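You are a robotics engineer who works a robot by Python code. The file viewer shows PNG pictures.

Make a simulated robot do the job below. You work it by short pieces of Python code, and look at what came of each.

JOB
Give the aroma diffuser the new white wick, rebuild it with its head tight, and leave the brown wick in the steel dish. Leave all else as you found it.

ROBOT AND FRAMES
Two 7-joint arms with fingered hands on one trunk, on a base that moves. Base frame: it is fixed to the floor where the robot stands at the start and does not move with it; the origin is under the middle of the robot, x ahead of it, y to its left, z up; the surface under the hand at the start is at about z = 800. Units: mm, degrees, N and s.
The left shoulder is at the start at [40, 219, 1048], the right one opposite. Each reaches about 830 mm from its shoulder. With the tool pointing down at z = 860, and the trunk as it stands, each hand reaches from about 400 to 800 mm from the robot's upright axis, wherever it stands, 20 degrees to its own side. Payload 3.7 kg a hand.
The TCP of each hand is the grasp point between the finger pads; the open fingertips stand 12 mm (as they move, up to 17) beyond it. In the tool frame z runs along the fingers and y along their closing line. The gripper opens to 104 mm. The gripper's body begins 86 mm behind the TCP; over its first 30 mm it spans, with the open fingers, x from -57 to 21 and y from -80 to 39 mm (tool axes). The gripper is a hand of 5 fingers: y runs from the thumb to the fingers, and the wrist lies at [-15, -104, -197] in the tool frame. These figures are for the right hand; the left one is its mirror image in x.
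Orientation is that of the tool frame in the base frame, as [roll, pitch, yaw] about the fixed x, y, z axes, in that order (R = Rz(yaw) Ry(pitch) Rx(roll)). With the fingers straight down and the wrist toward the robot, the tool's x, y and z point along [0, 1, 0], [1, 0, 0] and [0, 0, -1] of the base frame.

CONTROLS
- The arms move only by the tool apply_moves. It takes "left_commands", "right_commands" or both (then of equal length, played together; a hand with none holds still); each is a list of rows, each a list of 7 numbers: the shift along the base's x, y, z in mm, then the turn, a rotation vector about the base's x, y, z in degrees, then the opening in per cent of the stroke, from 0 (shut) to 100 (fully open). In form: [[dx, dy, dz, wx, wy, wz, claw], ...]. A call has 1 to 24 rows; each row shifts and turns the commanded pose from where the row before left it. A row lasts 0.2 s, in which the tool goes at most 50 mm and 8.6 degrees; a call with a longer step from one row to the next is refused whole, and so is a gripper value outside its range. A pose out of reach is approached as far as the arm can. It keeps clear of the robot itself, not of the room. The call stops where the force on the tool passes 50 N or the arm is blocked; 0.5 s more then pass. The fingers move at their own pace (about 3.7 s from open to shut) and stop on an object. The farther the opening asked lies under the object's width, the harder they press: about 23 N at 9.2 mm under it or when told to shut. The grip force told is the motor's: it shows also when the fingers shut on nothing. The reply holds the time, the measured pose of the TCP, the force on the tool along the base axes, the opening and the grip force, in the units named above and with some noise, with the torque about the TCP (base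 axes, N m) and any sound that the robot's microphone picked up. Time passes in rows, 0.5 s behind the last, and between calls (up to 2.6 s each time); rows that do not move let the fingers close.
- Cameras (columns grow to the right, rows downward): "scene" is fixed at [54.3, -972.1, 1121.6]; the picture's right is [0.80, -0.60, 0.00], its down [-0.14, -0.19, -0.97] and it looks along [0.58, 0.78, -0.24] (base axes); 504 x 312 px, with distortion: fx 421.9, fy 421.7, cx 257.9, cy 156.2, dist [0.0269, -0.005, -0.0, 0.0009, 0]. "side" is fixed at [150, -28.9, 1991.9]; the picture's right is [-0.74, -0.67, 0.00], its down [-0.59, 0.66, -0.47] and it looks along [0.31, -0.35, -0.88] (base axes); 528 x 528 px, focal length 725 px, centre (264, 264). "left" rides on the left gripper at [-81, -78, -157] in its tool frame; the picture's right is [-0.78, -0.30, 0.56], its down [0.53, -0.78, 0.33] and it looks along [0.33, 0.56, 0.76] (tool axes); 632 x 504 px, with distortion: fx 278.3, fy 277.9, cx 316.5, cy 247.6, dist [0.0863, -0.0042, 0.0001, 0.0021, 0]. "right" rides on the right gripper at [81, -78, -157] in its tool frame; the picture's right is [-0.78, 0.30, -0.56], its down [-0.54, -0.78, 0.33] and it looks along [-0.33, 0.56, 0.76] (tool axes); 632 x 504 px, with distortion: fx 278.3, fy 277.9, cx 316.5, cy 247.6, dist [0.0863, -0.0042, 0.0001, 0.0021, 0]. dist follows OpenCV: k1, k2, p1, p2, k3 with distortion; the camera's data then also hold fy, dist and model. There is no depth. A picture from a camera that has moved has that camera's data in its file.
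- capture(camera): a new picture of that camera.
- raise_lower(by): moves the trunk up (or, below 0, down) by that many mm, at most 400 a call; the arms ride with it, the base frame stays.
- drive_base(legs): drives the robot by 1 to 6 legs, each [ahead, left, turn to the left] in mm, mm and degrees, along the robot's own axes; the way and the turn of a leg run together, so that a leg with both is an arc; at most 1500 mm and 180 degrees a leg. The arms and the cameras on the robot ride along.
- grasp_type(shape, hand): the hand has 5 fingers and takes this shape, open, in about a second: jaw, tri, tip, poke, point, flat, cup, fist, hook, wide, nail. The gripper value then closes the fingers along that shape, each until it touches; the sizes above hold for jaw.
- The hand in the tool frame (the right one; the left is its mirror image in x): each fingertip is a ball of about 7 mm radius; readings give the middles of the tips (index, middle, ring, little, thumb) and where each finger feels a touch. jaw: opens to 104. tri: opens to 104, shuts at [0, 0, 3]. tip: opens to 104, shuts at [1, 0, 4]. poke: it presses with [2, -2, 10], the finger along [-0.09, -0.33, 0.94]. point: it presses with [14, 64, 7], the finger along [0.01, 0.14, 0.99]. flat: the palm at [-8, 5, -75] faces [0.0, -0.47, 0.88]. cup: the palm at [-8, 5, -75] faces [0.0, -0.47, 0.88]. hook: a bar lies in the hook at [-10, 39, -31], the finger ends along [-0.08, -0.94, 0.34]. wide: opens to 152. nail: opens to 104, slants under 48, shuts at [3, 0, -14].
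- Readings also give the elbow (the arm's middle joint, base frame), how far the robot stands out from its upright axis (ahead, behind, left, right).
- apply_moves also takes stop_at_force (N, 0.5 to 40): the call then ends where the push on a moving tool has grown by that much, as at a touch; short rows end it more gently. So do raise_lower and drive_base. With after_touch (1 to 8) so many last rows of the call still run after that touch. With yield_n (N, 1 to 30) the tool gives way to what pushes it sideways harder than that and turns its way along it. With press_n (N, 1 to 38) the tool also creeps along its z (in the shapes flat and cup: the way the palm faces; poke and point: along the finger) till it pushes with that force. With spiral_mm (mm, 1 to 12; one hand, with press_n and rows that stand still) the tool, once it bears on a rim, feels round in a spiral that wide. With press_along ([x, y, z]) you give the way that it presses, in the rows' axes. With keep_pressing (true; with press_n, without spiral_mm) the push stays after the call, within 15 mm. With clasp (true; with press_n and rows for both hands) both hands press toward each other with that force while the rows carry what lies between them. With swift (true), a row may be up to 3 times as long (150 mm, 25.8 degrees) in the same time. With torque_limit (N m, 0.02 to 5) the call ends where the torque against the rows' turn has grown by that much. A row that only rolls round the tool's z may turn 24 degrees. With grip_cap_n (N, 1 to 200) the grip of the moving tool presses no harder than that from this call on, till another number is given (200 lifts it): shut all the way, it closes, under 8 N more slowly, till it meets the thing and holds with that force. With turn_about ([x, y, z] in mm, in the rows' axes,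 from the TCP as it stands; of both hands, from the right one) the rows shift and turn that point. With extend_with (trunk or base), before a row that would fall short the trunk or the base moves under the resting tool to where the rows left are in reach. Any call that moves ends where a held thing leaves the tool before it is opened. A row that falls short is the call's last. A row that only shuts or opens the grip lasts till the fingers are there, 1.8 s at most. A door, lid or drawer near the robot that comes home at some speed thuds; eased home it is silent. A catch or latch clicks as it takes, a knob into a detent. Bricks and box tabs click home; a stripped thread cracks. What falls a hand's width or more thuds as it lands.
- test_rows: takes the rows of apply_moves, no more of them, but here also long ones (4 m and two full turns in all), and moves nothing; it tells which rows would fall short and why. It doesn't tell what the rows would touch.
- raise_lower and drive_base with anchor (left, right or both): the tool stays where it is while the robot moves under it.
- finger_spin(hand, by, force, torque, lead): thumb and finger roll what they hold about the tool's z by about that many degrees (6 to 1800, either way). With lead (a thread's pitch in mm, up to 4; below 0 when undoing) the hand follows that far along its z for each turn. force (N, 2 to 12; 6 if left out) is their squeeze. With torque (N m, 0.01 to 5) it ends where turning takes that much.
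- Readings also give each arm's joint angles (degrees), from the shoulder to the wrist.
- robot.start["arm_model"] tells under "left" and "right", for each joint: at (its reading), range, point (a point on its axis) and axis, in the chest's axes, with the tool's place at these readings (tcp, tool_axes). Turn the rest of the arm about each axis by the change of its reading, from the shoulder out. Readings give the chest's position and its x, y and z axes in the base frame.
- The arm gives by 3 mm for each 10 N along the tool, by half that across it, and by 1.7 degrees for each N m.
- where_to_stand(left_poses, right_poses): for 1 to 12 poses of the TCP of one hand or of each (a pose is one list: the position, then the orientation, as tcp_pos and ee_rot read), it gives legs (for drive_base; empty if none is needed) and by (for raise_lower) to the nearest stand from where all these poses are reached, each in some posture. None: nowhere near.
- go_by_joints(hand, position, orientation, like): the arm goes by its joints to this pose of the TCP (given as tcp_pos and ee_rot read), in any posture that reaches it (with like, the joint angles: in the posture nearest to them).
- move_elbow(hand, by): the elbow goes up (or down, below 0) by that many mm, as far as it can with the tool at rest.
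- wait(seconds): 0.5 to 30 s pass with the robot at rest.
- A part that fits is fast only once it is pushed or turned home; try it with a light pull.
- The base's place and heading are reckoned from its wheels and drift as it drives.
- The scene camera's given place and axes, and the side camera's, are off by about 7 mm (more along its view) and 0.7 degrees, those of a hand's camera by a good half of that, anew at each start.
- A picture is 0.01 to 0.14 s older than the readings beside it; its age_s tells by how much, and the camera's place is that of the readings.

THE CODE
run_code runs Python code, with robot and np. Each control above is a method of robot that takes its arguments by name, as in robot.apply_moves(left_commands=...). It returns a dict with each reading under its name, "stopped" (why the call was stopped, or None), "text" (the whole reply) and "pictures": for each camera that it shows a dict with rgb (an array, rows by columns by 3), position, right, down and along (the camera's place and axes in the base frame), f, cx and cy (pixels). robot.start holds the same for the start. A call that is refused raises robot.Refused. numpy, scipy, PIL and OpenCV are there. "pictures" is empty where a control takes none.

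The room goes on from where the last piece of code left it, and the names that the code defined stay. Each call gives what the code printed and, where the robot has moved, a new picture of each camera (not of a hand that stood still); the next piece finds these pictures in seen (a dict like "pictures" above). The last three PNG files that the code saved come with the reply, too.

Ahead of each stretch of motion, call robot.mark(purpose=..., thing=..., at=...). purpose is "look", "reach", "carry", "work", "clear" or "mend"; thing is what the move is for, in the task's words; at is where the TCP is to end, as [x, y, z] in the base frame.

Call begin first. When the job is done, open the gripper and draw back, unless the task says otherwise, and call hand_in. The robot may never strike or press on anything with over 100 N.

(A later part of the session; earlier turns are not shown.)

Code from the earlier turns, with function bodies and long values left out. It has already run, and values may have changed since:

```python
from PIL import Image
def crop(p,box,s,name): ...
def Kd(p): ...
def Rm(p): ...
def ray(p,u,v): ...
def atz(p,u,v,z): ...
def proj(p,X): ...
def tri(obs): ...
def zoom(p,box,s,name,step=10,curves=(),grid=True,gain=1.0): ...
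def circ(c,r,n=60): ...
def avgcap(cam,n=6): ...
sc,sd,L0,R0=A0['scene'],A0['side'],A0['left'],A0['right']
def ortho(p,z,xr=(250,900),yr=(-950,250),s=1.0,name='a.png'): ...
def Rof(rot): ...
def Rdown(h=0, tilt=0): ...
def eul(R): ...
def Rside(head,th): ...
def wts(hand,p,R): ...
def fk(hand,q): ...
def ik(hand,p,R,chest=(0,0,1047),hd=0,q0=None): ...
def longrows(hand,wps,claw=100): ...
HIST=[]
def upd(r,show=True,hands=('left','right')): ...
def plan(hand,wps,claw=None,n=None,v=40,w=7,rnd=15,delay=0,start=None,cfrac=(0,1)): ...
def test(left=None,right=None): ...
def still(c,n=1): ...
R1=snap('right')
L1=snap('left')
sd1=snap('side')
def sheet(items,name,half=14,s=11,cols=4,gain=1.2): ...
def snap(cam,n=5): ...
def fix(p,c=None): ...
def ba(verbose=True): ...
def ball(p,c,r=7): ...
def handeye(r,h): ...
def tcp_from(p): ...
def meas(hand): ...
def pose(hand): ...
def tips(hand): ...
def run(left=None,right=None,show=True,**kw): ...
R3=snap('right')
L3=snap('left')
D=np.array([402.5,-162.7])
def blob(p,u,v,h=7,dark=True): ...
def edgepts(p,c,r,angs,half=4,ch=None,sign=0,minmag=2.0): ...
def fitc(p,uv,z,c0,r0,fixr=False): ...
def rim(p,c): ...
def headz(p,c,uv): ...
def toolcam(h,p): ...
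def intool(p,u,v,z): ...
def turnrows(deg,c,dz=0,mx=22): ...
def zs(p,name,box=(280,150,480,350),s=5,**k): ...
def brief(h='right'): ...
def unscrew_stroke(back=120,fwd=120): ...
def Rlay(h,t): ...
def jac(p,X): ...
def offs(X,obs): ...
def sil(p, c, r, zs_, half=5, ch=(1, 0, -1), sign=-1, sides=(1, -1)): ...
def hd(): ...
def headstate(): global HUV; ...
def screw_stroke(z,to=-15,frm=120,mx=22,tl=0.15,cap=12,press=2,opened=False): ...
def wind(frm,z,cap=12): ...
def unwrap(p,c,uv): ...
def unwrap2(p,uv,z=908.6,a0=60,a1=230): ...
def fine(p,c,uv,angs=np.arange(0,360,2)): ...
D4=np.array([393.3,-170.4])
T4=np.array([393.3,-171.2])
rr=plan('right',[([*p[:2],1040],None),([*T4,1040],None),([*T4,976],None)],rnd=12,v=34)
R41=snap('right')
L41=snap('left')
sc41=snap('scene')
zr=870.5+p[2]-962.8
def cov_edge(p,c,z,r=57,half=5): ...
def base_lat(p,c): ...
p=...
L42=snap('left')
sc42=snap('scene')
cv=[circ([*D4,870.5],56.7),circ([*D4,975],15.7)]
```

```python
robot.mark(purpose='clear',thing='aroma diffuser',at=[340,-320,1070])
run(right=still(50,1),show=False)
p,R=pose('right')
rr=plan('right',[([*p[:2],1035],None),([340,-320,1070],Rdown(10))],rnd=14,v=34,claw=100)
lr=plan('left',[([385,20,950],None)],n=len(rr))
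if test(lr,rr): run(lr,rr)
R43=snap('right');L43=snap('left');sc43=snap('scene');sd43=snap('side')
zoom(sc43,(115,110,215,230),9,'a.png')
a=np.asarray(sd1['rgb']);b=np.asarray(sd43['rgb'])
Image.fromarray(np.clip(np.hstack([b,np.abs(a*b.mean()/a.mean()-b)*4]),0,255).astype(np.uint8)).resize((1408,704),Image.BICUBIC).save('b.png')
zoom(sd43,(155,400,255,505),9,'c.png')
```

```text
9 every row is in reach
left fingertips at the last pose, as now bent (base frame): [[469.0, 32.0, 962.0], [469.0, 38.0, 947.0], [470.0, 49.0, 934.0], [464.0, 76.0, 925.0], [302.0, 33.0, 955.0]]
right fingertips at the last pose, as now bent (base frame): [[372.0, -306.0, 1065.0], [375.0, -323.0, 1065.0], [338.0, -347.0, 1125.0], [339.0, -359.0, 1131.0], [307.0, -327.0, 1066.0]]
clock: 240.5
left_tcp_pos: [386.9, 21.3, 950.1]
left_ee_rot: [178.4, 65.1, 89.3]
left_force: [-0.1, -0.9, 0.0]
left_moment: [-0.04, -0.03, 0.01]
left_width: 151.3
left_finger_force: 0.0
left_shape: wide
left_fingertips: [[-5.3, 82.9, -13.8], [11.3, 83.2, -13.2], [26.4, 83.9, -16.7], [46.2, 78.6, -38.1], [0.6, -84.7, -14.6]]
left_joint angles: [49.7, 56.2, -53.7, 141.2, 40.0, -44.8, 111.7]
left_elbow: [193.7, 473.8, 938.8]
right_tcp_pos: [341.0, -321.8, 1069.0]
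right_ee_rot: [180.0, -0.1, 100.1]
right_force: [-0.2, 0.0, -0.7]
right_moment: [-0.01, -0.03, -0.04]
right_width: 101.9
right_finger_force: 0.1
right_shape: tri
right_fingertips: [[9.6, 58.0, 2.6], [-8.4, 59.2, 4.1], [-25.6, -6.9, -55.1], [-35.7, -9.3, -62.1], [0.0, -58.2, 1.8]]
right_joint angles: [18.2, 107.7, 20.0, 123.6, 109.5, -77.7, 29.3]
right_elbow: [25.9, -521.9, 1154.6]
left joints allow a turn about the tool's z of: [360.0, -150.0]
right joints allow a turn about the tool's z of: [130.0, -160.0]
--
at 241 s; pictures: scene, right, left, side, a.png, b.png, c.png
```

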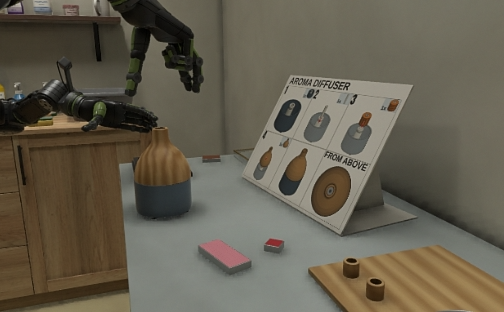

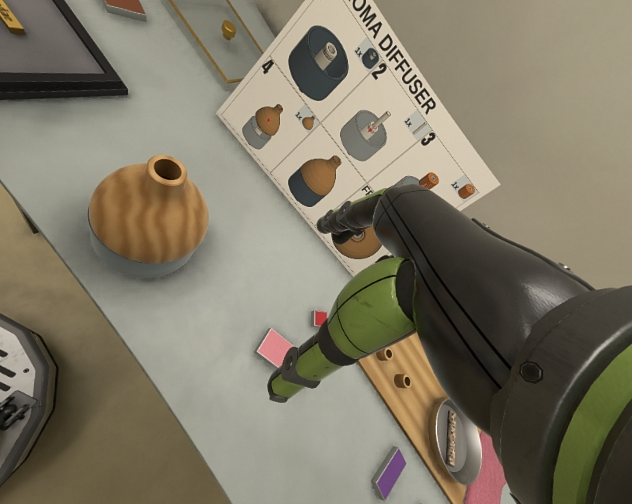

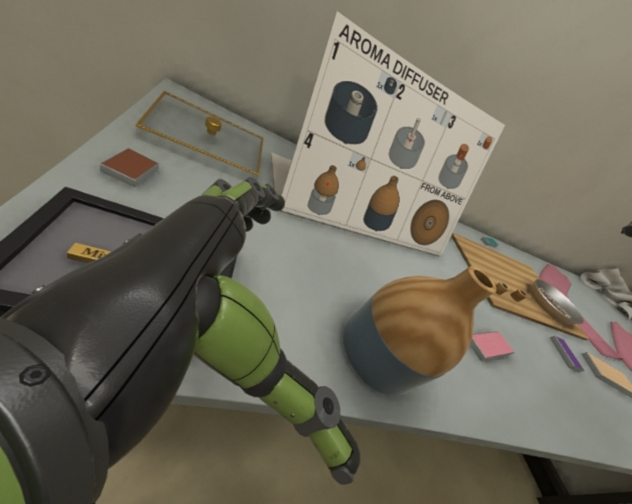

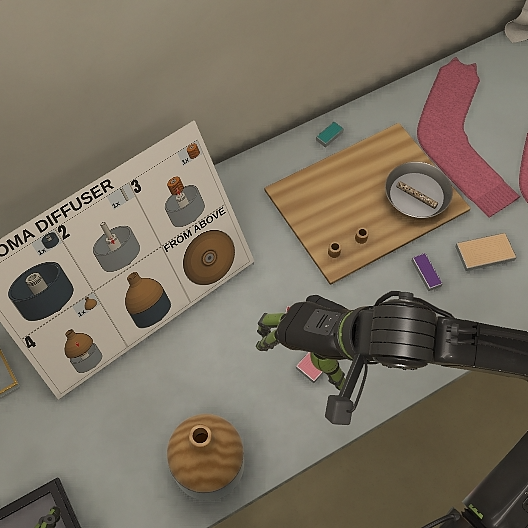

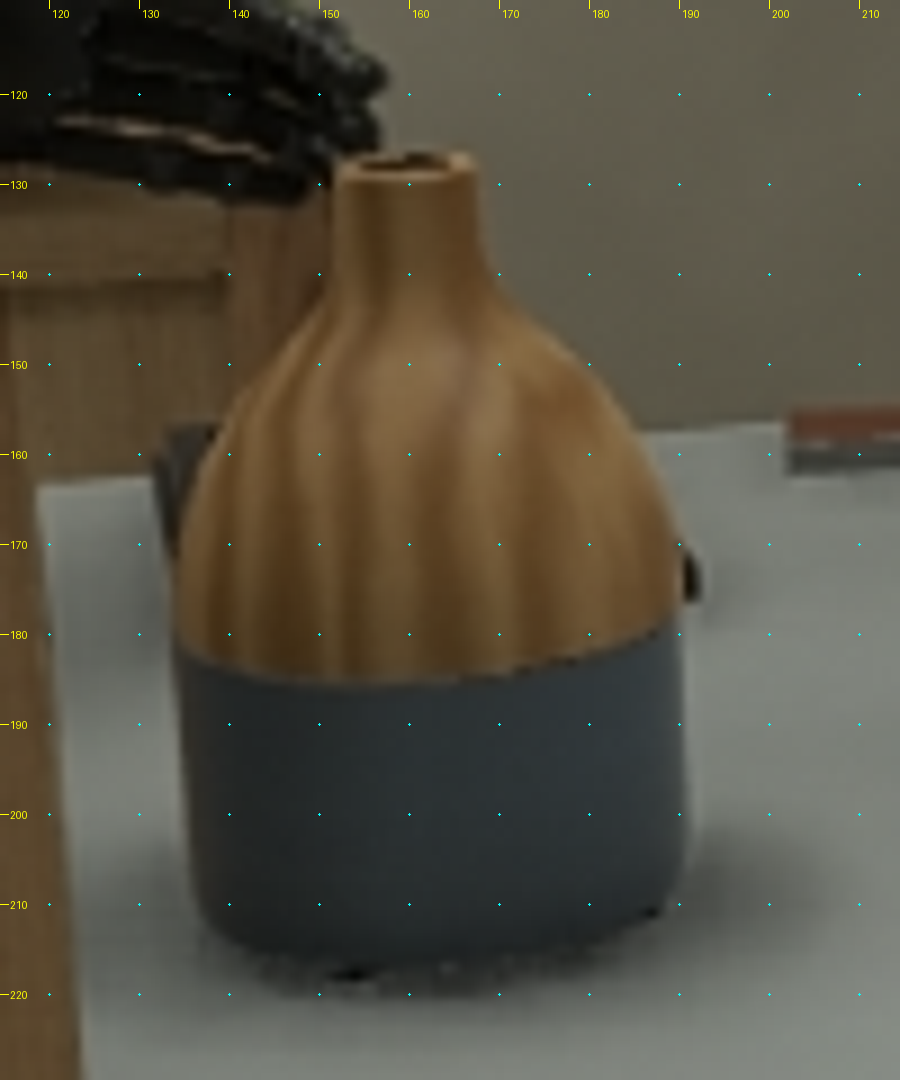

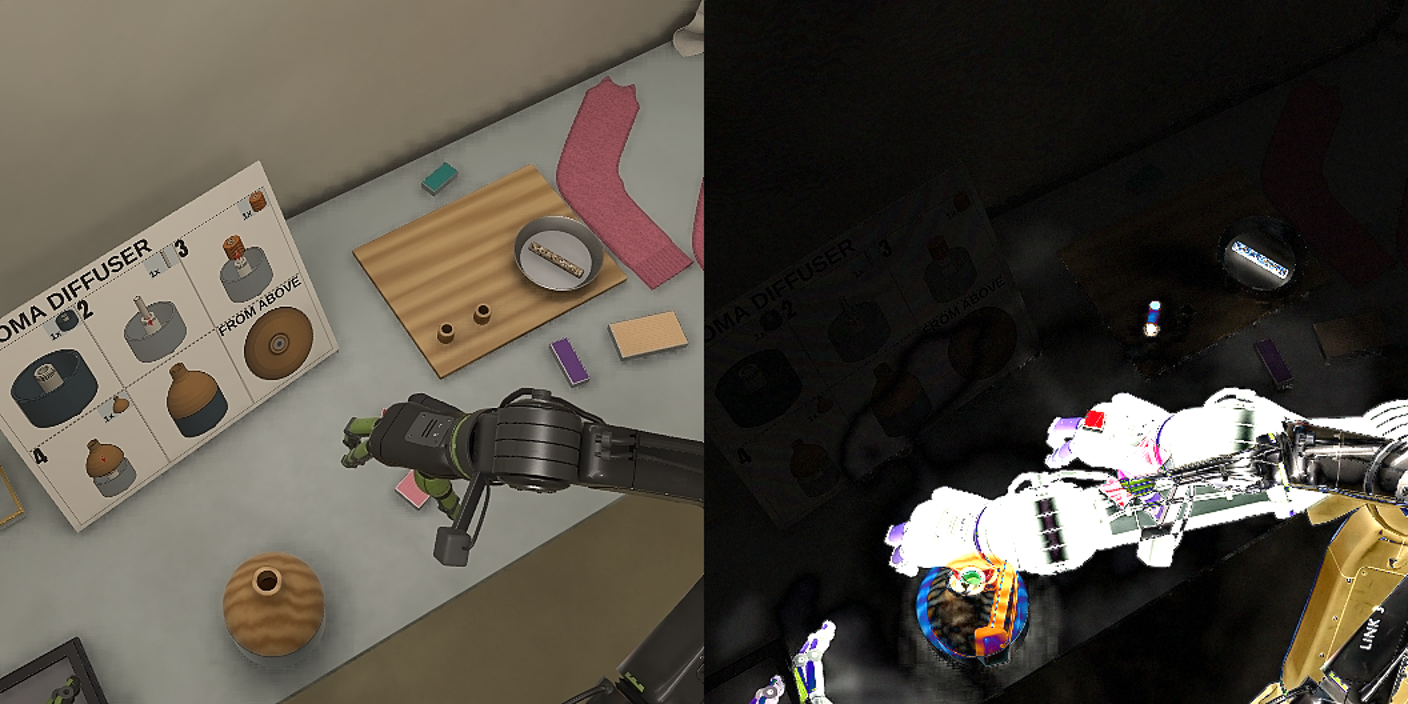

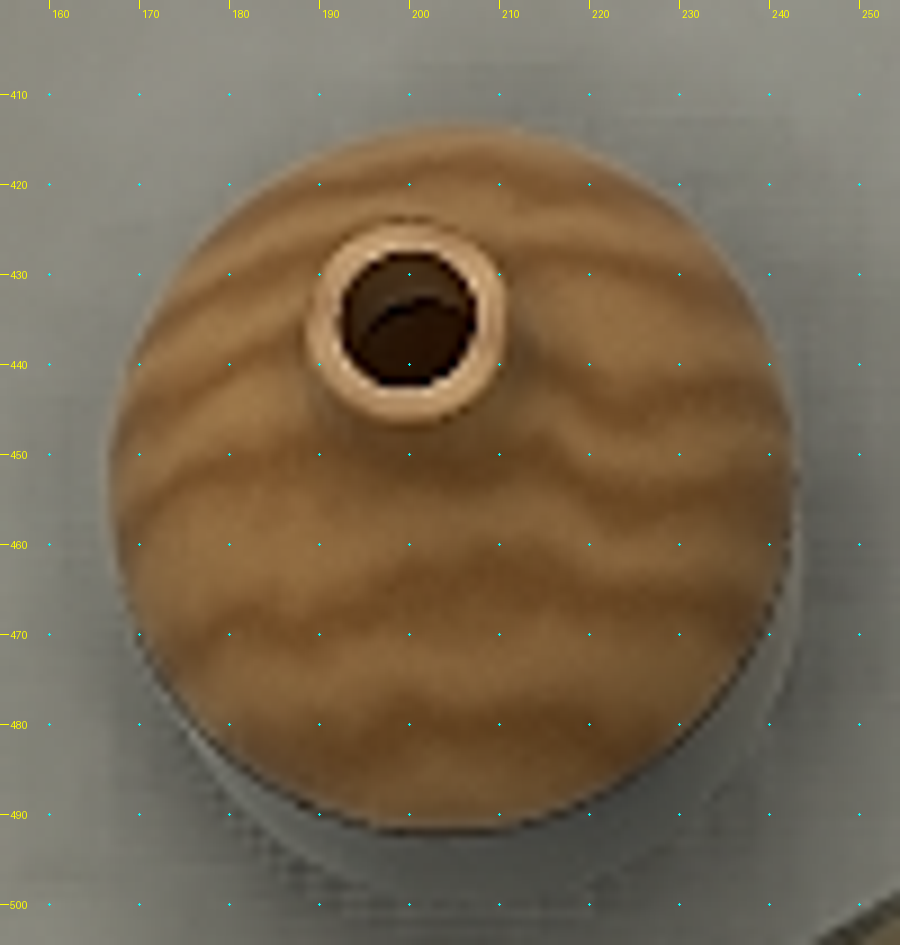

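```python
def ncen(p,c,ch=(.3,.59,.11)):
    q=fix(p)
    for h in(3,1.5):
        x=fitc(q,edgepts(q,[*c,975],10.6,np.arange(0,360,6),h,ch=ch,sign=1),975,c,10.6)[0];c=x[:2]
    return (q,*proj(q,[*c,975])[0])
print('start',tri([ncen(sd,D),ncen(L1,D),ncen(R1,D),(fix(sc),161.6,126.6)]),tri([ncen(sd,D),(fix(sc),161.6,126.6)]),D)
print('now',tri([ncen(sd43,D4),ncen(L43,D4),ncen(R43,D4),(fix(sc43),159.5,127.8)]),tri([ncen(sd43,D4),(fix(sc43),159.5,127.8)]),D4)
zoom(fix(R43),(75,145,225,290),6,'a.png',grid=False,gain=1.2);zoom(fix(L43),(330,255,510,405),5,'b.png',grid=False,gain=1.3)
print([l for r in HIST for l in r['text'].split('\n') if any(w in l.lower() for w in('sound','thud','crack','click','heard'))])
```

```text
start (array([ 402.4, -162.5,  975.2]), [0.3444982183285671, 0.1221414410798809, 0.4221300039715777, 0.2760075911226593]) (array([ 402.5, -162.2,  975. ]), [0.0688947938306972, 0.06889479383094335]) [ 402.5 -162.7]
now (array([ 394.4, -171.1,  975. ]), [0.2659403383275315, 0.2428713290794534, 0.8959039899381775, 0.6386390183754227]) (array([ 394.2, -170.8,  974.7]), [0.2516851537894457, 0.25168515378943346]) [ 393.3 -170.4]
[]
at 241 s; pictures: a.png, b.png
```

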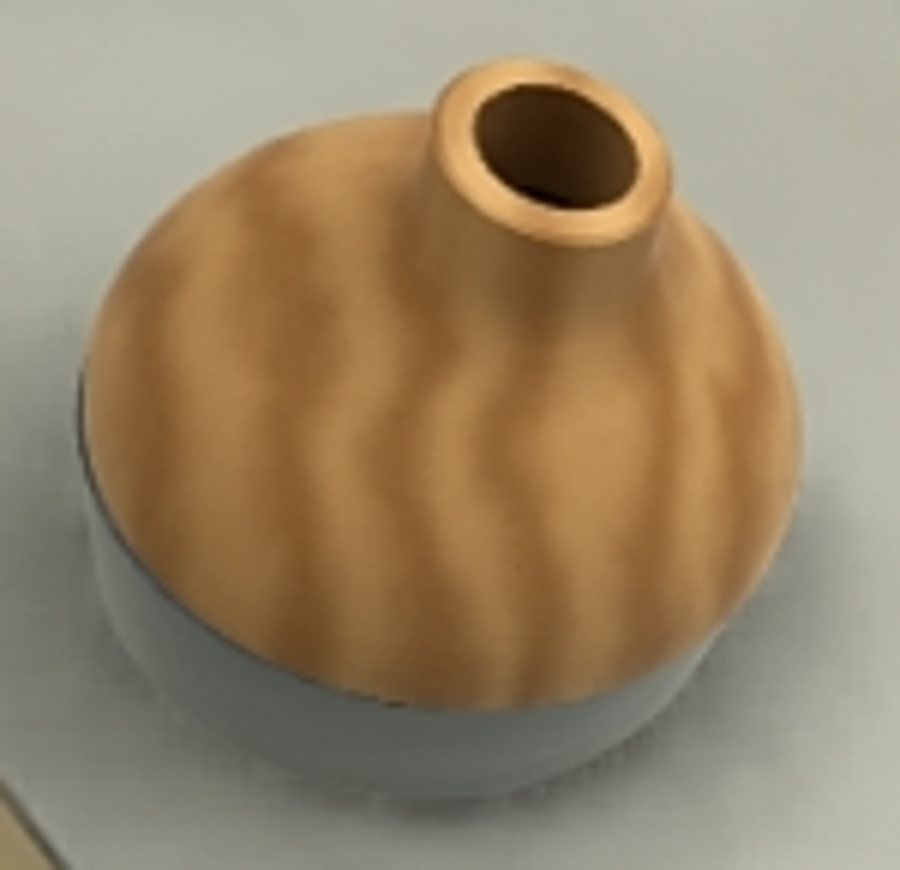

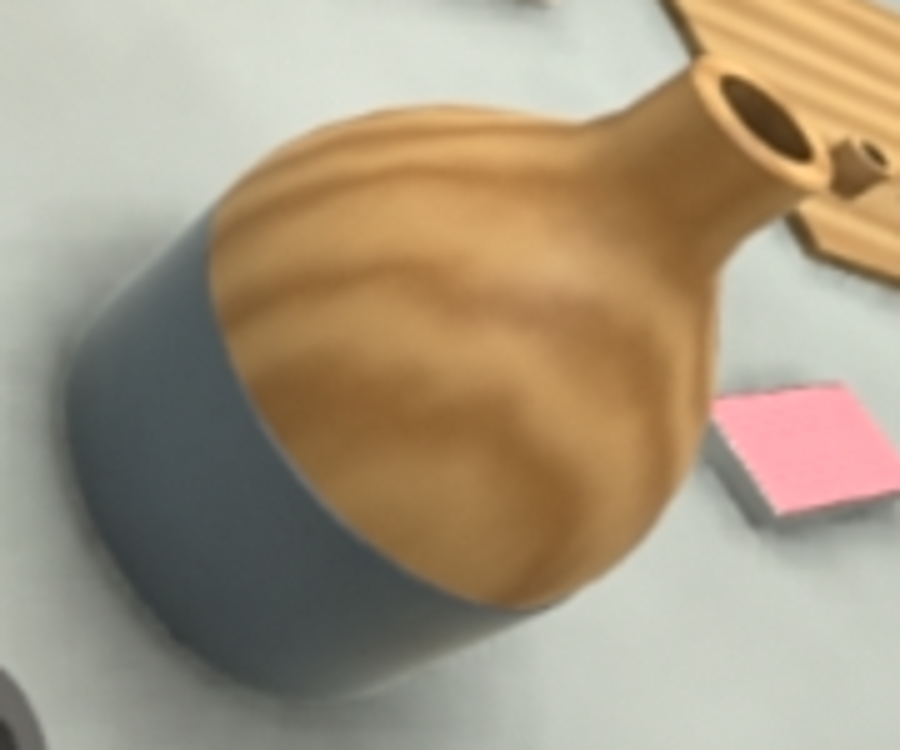

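Request:
hand_in()

```text
Handed in.
```

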